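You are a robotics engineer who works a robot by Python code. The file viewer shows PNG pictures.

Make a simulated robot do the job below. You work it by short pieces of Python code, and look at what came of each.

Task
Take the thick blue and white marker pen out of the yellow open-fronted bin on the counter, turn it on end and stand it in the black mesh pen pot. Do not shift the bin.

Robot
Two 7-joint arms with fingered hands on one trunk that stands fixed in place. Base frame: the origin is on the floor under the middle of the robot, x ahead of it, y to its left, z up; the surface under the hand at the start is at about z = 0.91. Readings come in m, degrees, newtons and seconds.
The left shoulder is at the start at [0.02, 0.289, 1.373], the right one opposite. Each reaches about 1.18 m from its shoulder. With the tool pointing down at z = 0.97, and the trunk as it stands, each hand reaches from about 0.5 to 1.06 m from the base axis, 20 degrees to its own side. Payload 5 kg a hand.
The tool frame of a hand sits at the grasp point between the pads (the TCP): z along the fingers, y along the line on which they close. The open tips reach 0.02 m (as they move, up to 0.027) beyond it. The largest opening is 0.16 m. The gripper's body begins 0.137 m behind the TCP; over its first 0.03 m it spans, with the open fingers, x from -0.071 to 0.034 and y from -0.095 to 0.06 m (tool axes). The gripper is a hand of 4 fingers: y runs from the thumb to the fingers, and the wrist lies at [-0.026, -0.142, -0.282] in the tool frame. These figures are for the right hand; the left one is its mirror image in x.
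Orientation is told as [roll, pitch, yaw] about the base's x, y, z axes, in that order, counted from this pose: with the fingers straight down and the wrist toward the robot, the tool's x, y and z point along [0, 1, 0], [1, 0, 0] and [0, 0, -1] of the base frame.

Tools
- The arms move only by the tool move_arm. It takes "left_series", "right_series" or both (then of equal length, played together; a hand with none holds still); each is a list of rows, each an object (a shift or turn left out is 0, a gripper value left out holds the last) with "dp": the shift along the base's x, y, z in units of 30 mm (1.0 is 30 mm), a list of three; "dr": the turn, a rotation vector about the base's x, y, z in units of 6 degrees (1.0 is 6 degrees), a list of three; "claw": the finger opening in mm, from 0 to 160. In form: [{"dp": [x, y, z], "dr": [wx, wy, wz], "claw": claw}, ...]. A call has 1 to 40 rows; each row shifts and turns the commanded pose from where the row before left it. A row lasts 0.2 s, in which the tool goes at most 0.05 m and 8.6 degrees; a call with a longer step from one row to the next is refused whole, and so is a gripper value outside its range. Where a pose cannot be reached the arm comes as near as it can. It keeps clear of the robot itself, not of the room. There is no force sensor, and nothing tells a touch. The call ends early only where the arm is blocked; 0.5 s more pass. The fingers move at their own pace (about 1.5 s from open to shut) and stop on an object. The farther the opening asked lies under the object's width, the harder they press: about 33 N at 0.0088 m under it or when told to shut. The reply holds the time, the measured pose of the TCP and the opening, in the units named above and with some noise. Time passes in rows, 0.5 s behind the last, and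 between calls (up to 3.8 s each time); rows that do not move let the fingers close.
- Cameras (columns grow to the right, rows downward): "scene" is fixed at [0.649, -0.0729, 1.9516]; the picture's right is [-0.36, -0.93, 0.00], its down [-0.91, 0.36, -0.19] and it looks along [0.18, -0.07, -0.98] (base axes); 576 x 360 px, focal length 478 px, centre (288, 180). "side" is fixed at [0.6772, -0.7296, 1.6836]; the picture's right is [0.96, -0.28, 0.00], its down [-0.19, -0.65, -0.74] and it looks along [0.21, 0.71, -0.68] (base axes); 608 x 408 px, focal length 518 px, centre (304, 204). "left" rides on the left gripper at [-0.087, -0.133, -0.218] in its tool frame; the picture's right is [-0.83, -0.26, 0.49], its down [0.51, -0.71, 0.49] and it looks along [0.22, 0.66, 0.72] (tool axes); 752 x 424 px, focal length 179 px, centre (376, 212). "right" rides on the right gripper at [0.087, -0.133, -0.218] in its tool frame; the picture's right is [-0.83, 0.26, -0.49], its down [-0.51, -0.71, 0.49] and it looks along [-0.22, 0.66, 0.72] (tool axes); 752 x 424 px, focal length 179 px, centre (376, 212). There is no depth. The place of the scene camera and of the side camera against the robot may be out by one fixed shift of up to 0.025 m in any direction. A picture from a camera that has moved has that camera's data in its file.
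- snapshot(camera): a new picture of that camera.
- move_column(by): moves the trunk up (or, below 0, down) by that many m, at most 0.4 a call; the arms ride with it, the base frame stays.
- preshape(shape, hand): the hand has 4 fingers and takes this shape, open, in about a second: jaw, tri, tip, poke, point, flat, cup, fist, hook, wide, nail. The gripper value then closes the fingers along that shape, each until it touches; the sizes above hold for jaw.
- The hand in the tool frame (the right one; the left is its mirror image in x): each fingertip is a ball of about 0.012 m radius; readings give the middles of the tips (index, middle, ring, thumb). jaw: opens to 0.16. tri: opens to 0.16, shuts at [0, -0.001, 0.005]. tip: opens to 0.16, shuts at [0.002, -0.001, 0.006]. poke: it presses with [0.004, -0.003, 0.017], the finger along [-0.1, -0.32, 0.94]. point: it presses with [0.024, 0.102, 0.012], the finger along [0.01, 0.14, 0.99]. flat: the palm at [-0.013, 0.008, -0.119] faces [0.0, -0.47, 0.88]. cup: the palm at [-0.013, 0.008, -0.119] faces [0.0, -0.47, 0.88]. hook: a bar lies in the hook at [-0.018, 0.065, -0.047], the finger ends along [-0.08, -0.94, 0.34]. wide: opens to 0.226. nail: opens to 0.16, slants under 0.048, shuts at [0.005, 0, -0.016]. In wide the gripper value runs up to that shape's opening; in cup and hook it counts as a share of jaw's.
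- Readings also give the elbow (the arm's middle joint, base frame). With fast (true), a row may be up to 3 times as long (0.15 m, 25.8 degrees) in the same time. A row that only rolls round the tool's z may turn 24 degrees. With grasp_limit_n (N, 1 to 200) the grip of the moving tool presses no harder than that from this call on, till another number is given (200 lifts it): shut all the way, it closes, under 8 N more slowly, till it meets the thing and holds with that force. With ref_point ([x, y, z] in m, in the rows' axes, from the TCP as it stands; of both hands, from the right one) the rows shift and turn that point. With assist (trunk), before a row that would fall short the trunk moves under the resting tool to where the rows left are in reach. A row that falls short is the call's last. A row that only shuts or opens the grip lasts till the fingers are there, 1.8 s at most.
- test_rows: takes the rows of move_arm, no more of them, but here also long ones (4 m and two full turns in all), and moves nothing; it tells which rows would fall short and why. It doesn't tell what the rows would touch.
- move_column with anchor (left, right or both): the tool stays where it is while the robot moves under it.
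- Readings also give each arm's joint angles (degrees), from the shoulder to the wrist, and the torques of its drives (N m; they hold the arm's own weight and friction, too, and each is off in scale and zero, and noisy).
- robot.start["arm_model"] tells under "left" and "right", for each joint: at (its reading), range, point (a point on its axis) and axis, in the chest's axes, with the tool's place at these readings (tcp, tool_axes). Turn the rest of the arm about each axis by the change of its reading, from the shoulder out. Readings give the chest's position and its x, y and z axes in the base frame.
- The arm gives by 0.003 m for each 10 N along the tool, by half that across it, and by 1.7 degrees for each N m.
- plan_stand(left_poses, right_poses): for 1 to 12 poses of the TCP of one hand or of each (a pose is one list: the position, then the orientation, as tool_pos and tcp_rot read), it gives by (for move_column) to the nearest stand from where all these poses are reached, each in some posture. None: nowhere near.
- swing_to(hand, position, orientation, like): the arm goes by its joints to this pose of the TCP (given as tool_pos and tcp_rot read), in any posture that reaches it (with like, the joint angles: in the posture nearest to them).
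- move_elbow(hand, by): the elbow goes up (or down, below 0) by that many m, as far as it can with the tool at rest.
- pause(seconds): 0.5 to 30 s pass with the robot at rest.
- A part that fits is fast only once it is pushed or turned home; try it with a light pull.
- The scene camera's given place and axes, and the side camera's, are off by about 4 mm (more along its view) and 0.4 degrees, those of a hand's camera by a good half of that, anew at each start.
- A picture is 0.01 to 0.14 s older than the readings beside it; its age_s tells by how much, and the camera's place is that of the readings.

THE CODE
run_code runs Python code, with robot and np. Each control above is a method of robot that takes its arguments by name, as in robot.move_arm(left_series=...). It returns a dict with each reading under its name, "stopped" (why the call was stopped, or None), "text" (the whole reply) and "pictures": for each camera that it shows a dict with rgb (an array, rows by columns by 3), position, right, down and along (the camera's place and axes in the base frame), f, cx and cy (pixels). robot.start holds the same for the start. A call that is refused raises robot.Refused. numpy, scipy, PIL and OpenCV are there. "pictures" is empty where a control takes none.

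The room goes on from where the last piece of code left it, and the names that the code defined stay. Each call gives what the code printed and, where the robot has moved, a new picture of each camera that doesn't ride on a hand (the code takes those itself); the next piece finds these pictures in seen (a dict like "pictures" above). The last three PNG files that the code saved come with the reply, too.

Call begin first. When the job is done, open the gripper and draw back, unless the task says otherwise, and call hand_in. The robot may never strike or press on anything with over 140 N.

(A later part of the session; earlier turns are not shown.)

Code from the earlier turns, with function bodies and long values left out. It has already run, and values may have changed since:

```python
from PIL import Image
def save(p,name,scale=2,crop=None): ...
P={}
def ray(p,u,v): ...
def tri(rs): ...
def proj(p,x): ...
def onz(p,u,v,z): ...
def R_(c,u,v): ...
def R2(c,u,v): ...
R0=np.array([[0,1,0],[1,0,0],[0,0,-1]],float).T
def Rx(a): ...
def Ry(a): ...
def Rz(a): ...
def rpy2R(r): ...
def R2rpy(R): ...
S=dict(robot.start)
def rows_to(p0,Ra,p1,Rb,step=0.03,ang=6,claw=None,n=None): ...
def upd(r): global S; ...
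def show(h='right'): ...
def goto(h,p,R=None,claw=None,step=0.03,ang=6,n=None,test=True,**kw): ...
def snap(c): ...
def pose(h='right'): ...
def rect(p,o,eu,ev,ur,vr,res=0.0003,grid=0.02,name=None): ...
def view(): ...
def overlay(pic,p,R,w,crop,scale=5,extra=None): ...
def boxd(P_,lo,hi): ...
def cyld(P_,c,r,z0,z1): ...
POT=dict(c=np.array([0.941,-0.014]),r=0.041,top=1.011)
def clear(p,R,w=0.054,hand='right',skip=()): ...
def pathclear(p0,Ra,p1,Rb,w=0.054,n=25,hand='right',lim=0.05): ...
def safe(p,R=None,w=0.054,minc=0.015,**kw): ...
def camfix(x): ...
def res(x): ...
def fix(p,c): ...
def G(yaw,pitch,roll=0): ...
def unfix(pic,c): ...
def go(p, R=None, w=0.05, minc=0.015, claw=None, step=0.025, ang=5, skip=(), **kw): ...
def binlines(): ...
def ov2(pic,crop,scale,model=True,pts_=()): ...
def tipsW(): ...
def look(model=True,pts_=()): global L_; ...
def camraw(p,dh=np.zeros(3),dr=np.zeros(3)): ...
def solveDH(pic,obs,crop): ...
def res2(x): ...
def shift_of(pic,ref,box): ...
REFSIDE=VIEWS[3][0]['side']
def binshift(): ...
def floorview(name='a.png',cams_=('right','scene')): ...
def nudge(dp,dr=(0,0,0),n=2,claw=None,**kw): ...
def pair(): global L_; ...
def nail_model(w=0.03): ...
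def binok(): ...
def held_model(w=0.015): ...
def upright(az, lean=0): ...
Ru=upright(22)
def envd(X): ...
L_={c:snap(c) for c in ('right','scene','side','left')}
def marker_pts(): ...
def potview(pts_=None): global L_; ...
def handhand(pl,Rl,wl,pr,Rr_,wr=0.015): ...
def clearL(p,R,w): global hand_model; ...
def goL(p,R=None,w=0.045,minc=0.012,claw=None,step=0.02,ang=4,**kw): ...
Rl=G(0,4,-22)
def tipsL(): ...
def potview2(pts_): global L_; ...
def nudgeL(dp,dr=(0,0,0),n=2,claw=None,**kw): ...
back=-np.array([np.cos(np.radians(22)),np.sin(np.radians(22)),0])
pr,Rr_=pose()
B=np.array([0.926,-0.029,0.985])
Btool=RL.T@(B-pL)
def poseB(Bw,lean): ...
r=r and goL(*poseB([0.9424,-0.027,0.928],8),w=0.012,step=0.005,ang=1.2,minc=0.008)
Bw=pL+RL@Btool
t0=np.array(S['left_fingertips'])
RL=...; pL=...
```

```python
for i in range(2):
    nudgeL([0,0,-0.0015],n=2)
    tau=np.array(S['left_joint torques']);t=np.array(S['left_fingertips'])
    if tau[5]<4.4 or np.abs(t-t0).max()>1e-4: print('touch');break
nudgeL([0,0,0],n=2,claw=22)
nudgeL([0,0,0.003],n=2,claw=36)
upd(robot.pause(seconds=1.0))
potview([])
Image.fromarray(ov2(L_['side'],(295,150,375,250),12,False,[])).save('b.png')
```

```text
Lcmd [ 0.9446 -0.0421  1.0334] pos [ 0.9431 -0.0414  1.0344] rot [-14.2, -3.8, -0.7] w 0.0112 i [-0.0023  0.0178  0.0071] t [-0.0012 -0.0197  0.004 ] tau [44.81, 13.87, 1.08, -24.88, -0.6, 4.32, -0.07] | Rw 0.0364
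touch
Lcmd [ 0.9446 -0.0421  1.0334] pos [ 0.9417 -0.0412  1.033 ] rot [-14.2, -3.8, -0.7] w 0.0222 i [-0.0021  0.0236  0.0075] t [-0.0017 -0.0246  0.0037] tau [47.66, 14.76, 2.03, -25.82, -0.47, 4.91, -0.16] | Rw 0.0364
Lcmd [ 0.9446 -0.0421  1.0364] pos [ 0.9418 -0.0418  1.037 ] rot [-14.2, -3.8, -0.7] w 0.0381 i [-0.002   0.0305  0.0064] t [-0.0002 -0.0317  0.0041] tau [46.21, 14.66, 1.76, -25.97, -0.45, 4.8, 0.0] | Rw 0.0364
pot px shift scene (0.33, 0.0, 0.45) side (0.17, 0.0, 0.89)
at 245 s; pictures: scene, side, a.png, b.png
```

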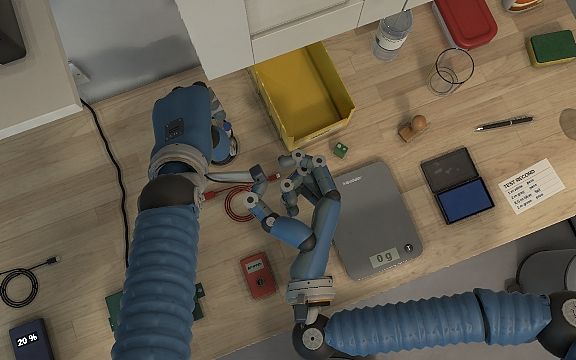

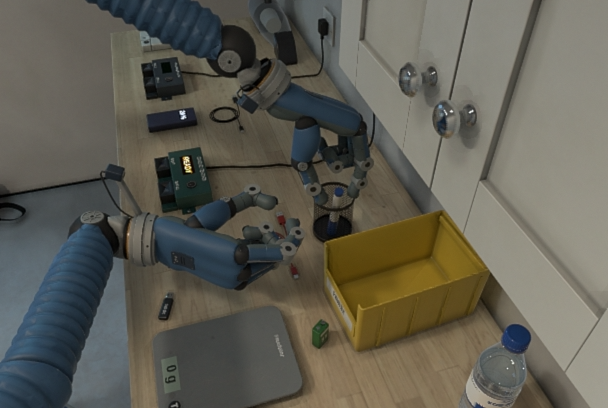

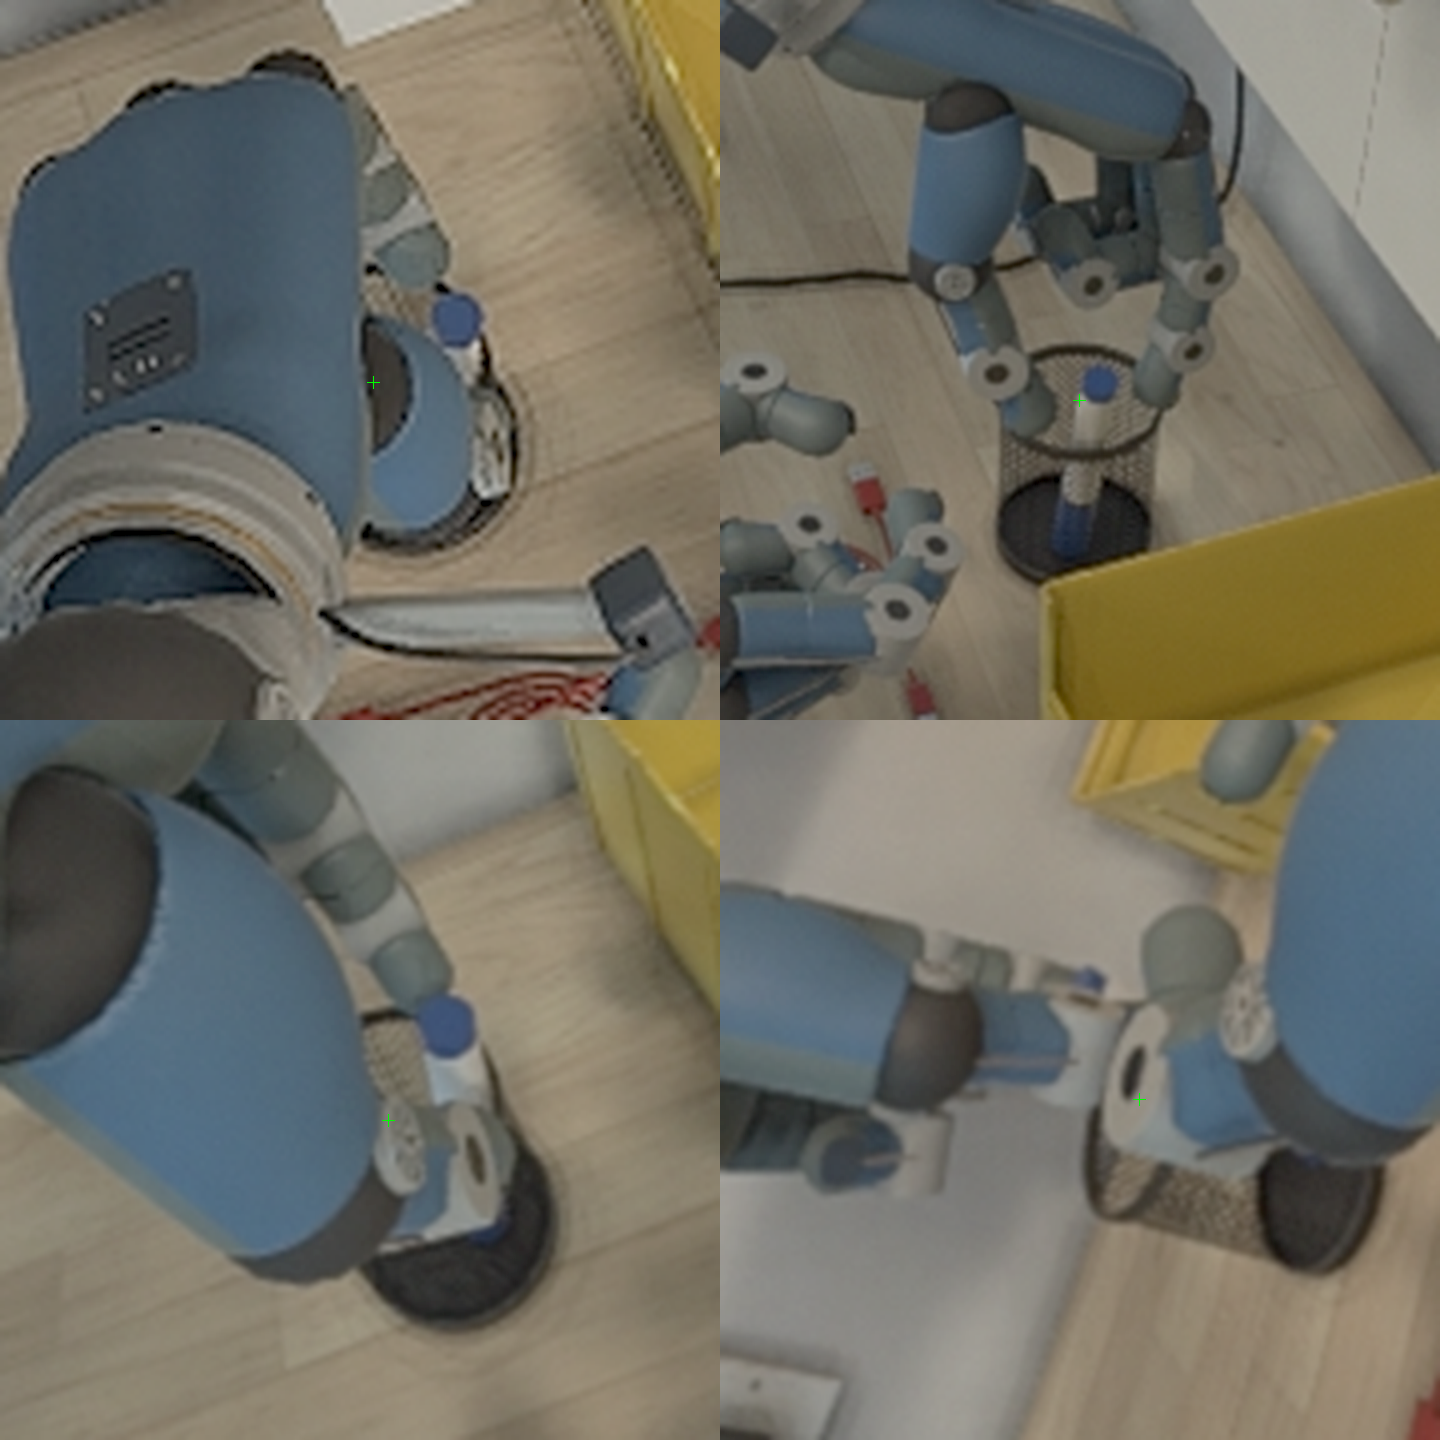

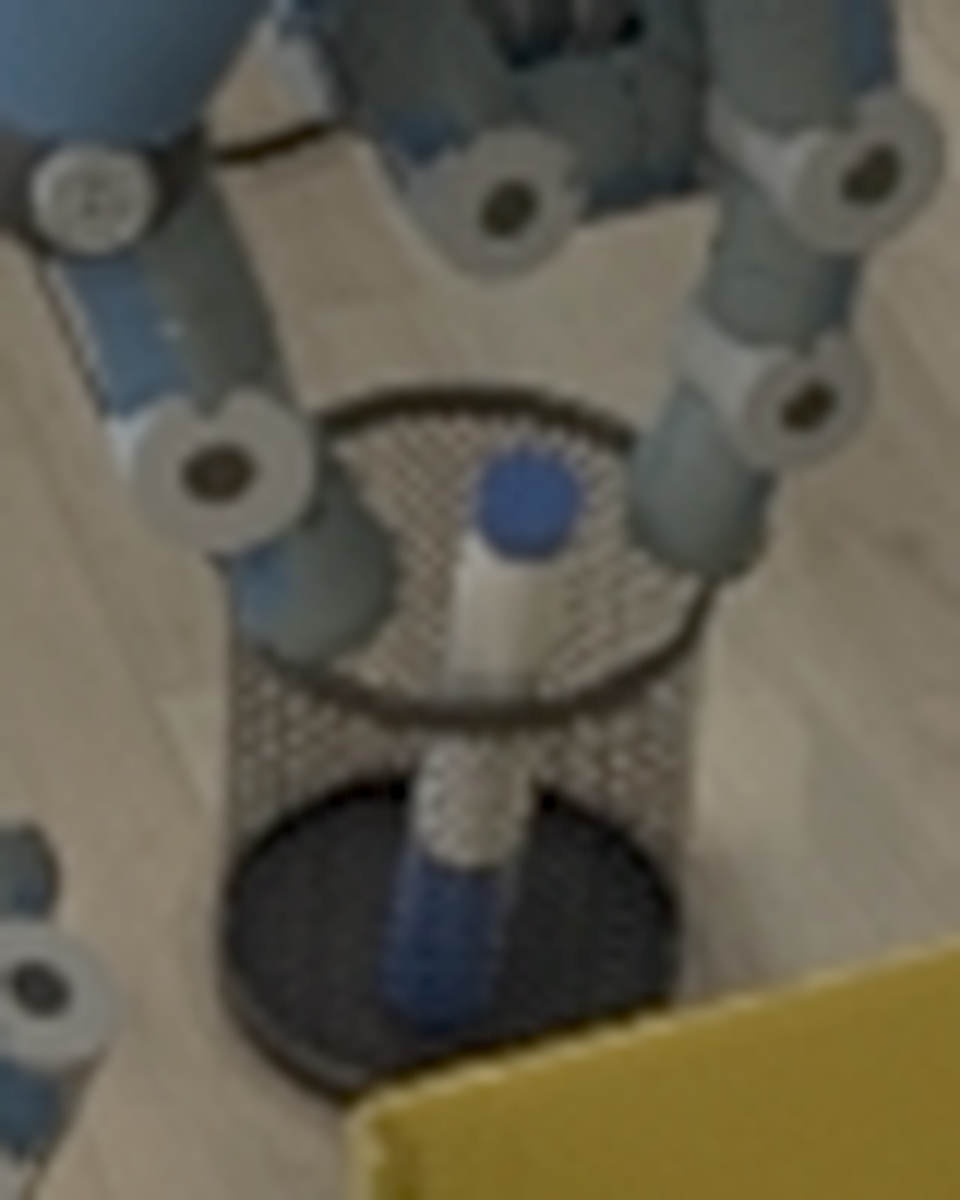

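```python
pL,RL=pose('left')
r=goL(pL+[0,0.02,0.05],w=0.038,step=0.008,minc=0.005)
r=r and goL([0.85,0.03,1.15],G(0,6,-14),w=0.038,step=0.015)
r=r and goL([0.72,0.24,1.21],R0,w=0.038,step=0.025)
r=r and go([0.79,-0.10,1.15],Ru,w=0.038,step=0.015)
r=r and go([0.74,-0.2,1.19],Rx(50)@Rz(-10)@R0,w=0.038,step=0.02,ang=5)
r=r and go([0.69,-0.45,1.21],R0,w=0.038,step=0.025,ang=5)
if r:
    upd(robot.preshape(shape='jaw',hand='right'));upd(robot.preshape(shape='jaw',hand='left'))
    upd(robot.move_arm(left_series=[{'claw':160}],right_series=[{'claw':160}]))
upd(robot.pause(seconds=3.0));show();show('left')
L_={c:snap(c) for c in ('right','scene','side','left')};binshift()
print('pot',shift_of(L_['scene'],P['scene'],(190,135,240,168)),shift_of(L_['side'],REFSIDE,(310,212,325,242)))
a=np.asarray(P['scene']['rgb']).astype(int);b=np.asarray(L_['scene']['rgb']).astype(int)
d=np.clip(np.abs(a-b).max(2)*3,0,255).astype(np.uint8)
Image.fromarray(d).resize((1152,720)).save('a.png')
Image.fromarray(np.hstack([ov2(L_['side'],(295,160,375,250),9,False,[]),ov2(L_['scene'],(175,95,255,185),9,False,[])])).save('b.png')
save(L_['left'],'c.png',2)
```

```text
clearL {'pot': (0.0082, 'tt')}
  L at [ 0.942  -0.0207  1.0864] err [-1.4 -1.1 -0.2] w 0.038 q [120.3, -14.5, 6.5, 59.9, 7.7, -15.9, 13.4] elb [0.4109, 0.1713, 1.5326] | R [0.8342, -0.0931, 1.0635] 0.0364
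clearL {'shelf': (0.0464, 'rb')}
  L at [0.8507 0.0296 1.1503] err [ 0.7 -0.4  0.3] w 0.0384 q [137.7, -9.1, 11.1, 87.2, 7.3, -4.0, 10.8] elb [0.3425, 0.2141, 1.6513] | R [0.8344, -0.0929, 1.0631] 0.0364
clearL {}
  L at [0.7202 0.2406 1.2111] err [0.2 0.6 1.1] w 0.0384 q [156.6, -1.8, 1.3, 107.1, -0.5, -12.1, 2.7] elb [0.228, 0.2733, 1.7402] | R [0.8332, -0.0939, 1.0629] 0.0364
clear {}
  at [ 0.7908 -0.1009  1.1502] err mm [ 0.8 -0.9  0.2] rot err [-0.21  0.28 -0.09] w 0.0364 q [66.2, 29.4, 91.3, 113.5, -17.2, 99.0, 6.4] elb [0.394, -0.4793, 1.181]
clear {}
  at [ 0.7395 -0.2009  1.1905] err mm [-0.5 -0.9  0.5] rot err [ 0.13 -0.06 -0.15] w 0.0363 q [112.6, 60.5, 65.1, 105.3, 100.1, 28.4, -111.8] elb [0.2532, -0.6628, 1.4245]
clear {}
  at [ 0.6886 -0.4502  1.2101] err mm [-1.4 -0.2  0.1] rot err [ 0.1 -0.3  0.4] w 0.0363 q [130.5, 67.4, 60.6, 106.9, 82.9, 63.9, -139.3] elb [0.1849, -0.6902, 1.4581]
t 267.7 right pos [ 0.6883 -0.4502  1.2099] rot [0.1, -0.1, 0.2] w 0.1511 stopped None
  tips [[0.0093, 0.0908, 0.005], [-0.0189, 0.0916, 0.0054], [-0.0483, 0.0924, -0.0004], [0.0006, -0.093, 0.0031]] 
  q [130.5, 67.3, 60.6, 106.9, 83.0, 64.1, -139.4] tau [26.03, -10.87, 17.26, -6.65, -3.29, -4.24, 0.1] elbow [0.1817, -0.6923, 1.4575] chest [0.0103, -0.0028, 1.3413]
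t 267.7 left pos [0.721  0.2406 1.2102] rot [-0.1, 0.2, 0.1] w 0.1509 stopped None
  tips [[-0.0097, 0.0919, 0.0053], [0.0187, 0.0923, 0.0058], [0.0484, 0.0928, -0.0003], [0.0004, -0.093, 0.0029]] 
  q [156.4, -1.5, 1.2, 106.8, -0.6, -12.2, 2.6] tau [31.13, 4.49, 1.14, -24.11, -0.49, 4.41, 0.06] elbow [0.2313, 0.2761, 1.7375] chest [0.0103, -0.0028, 1.3413]
bin px shift scene front (0.0, 0.0, 0.99) side (5.0, -3.83, 0.04) (0.0, 0.17, 1.0)
pot (0.0, 0.17, 0.87) (0.0, 0.0, 1.0)
at 269 s; pictures: scene, side, a.png, b.png, c.png
```

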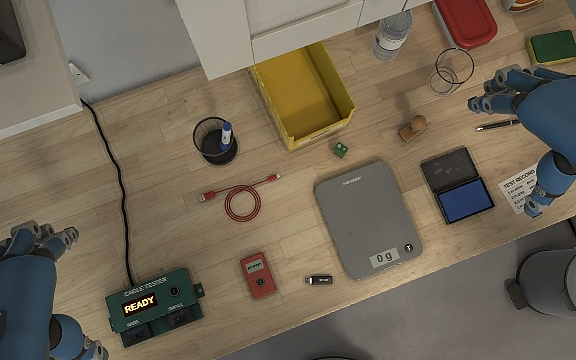

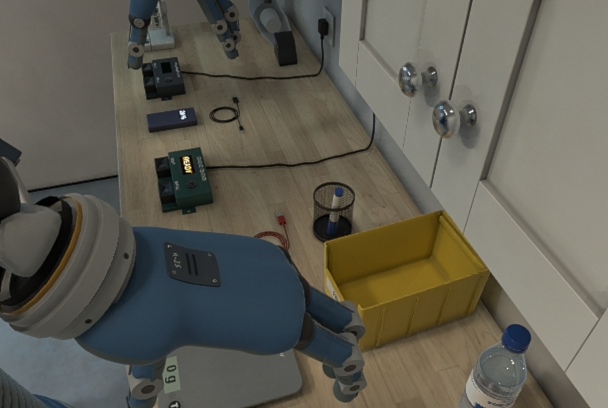

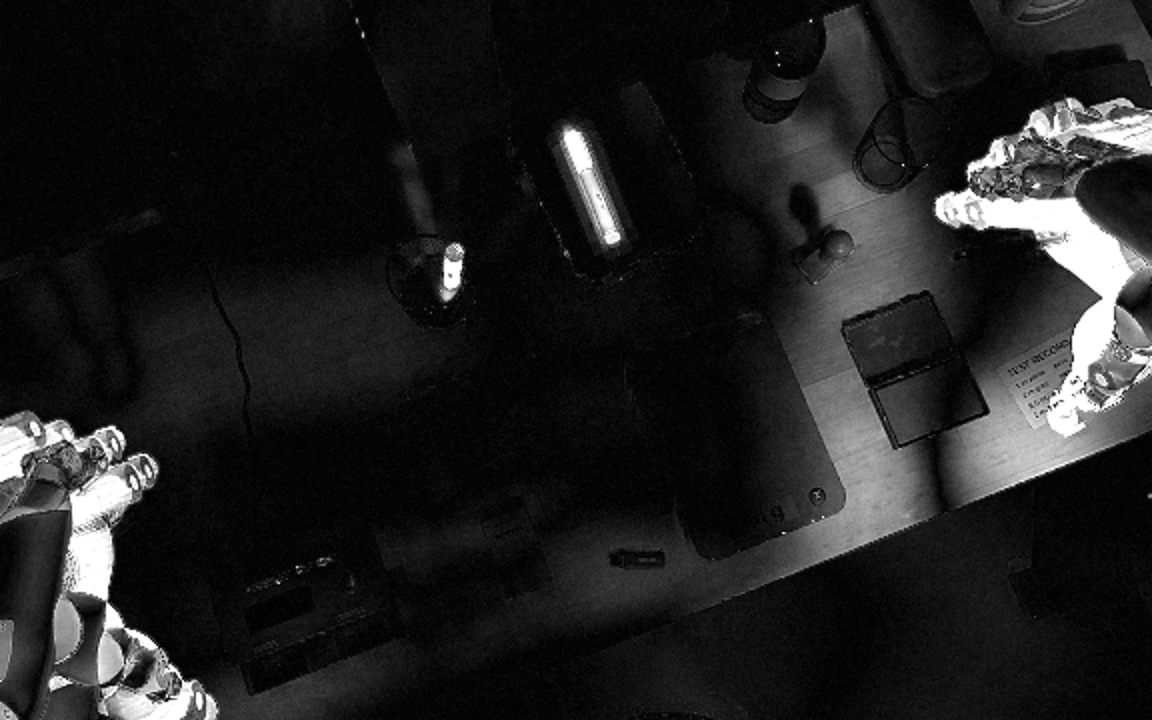

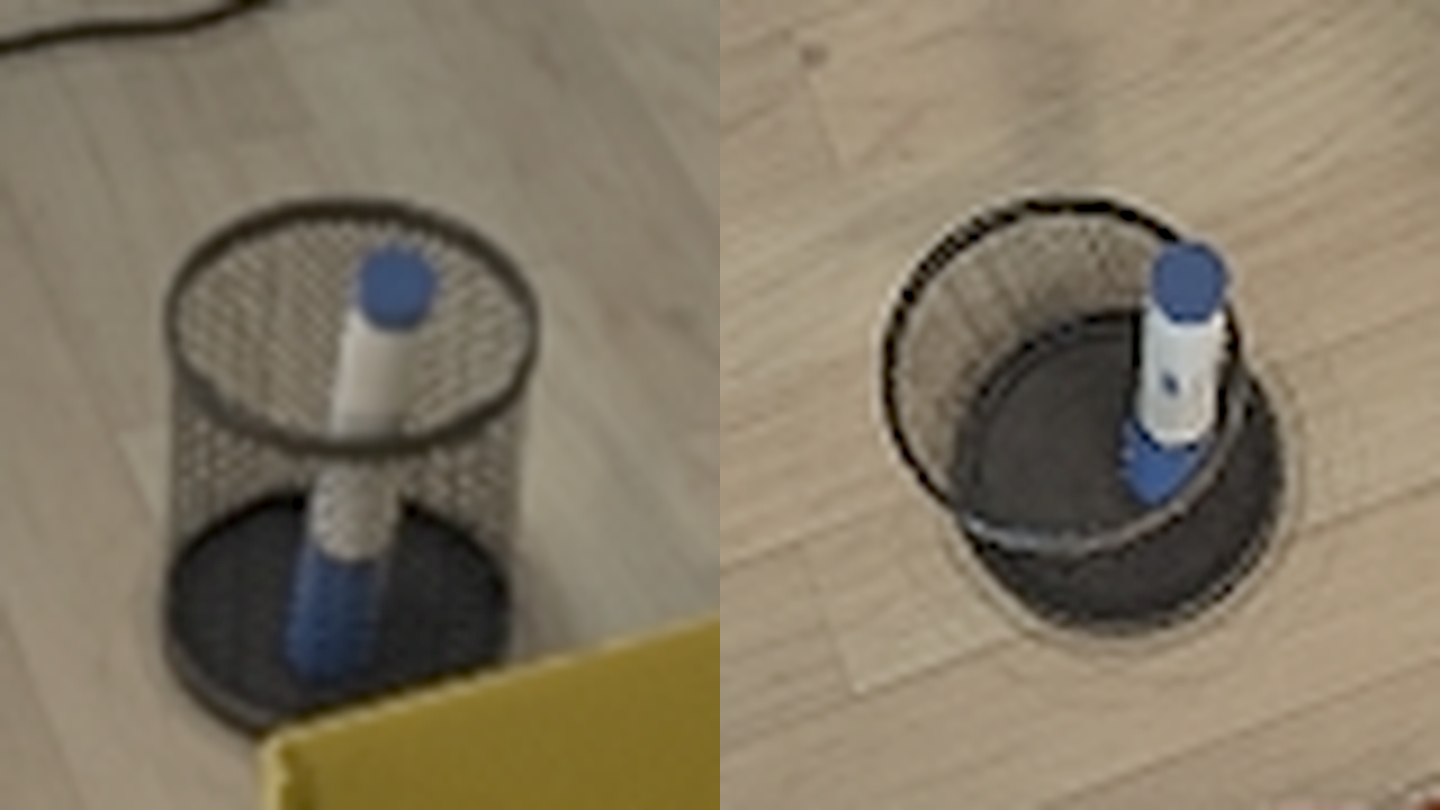

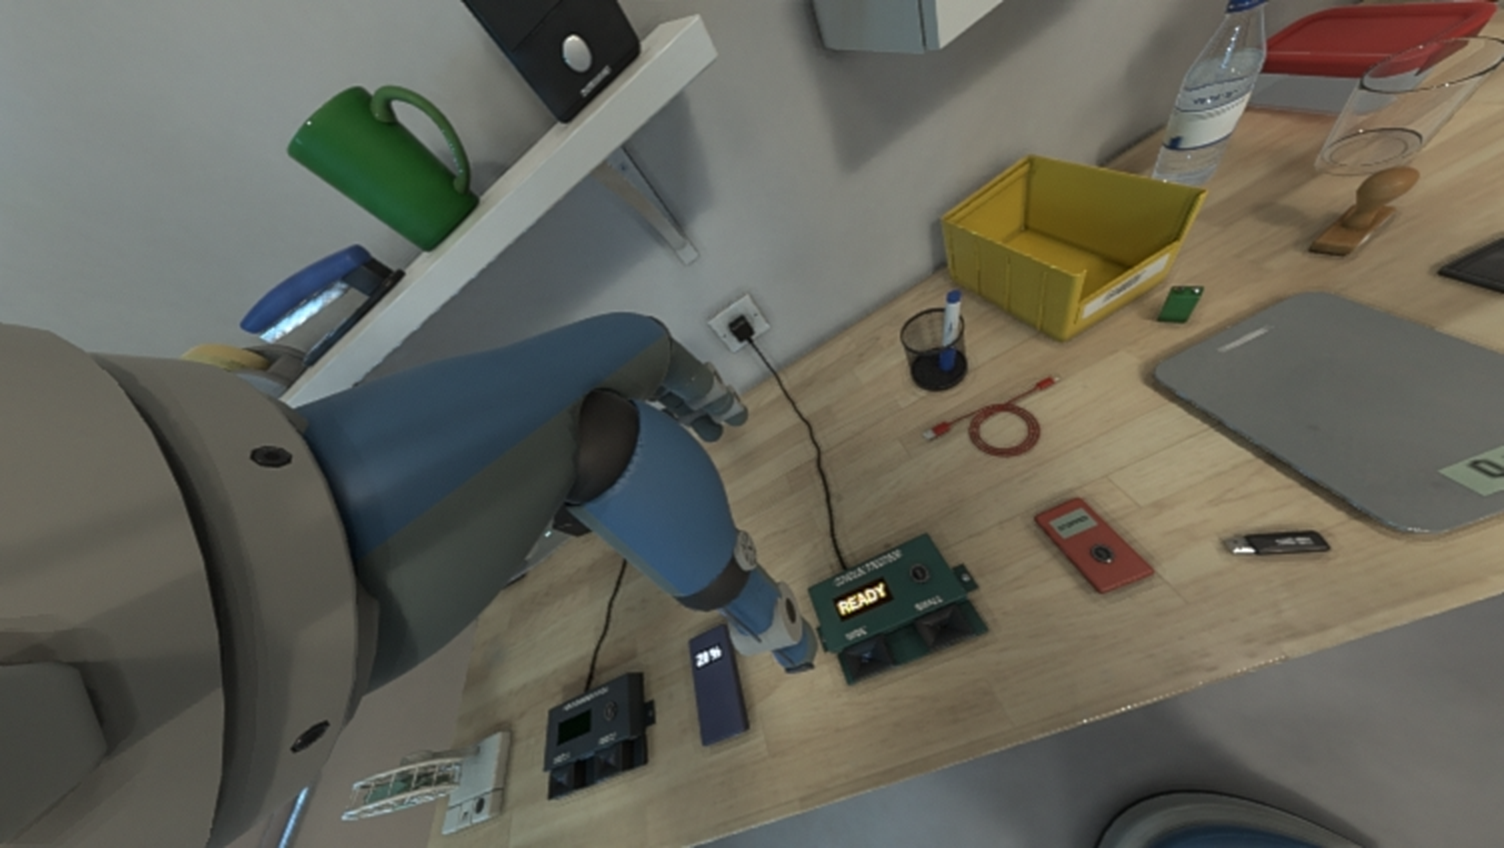

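Request:
hand_in()

```text
Handed in.
```

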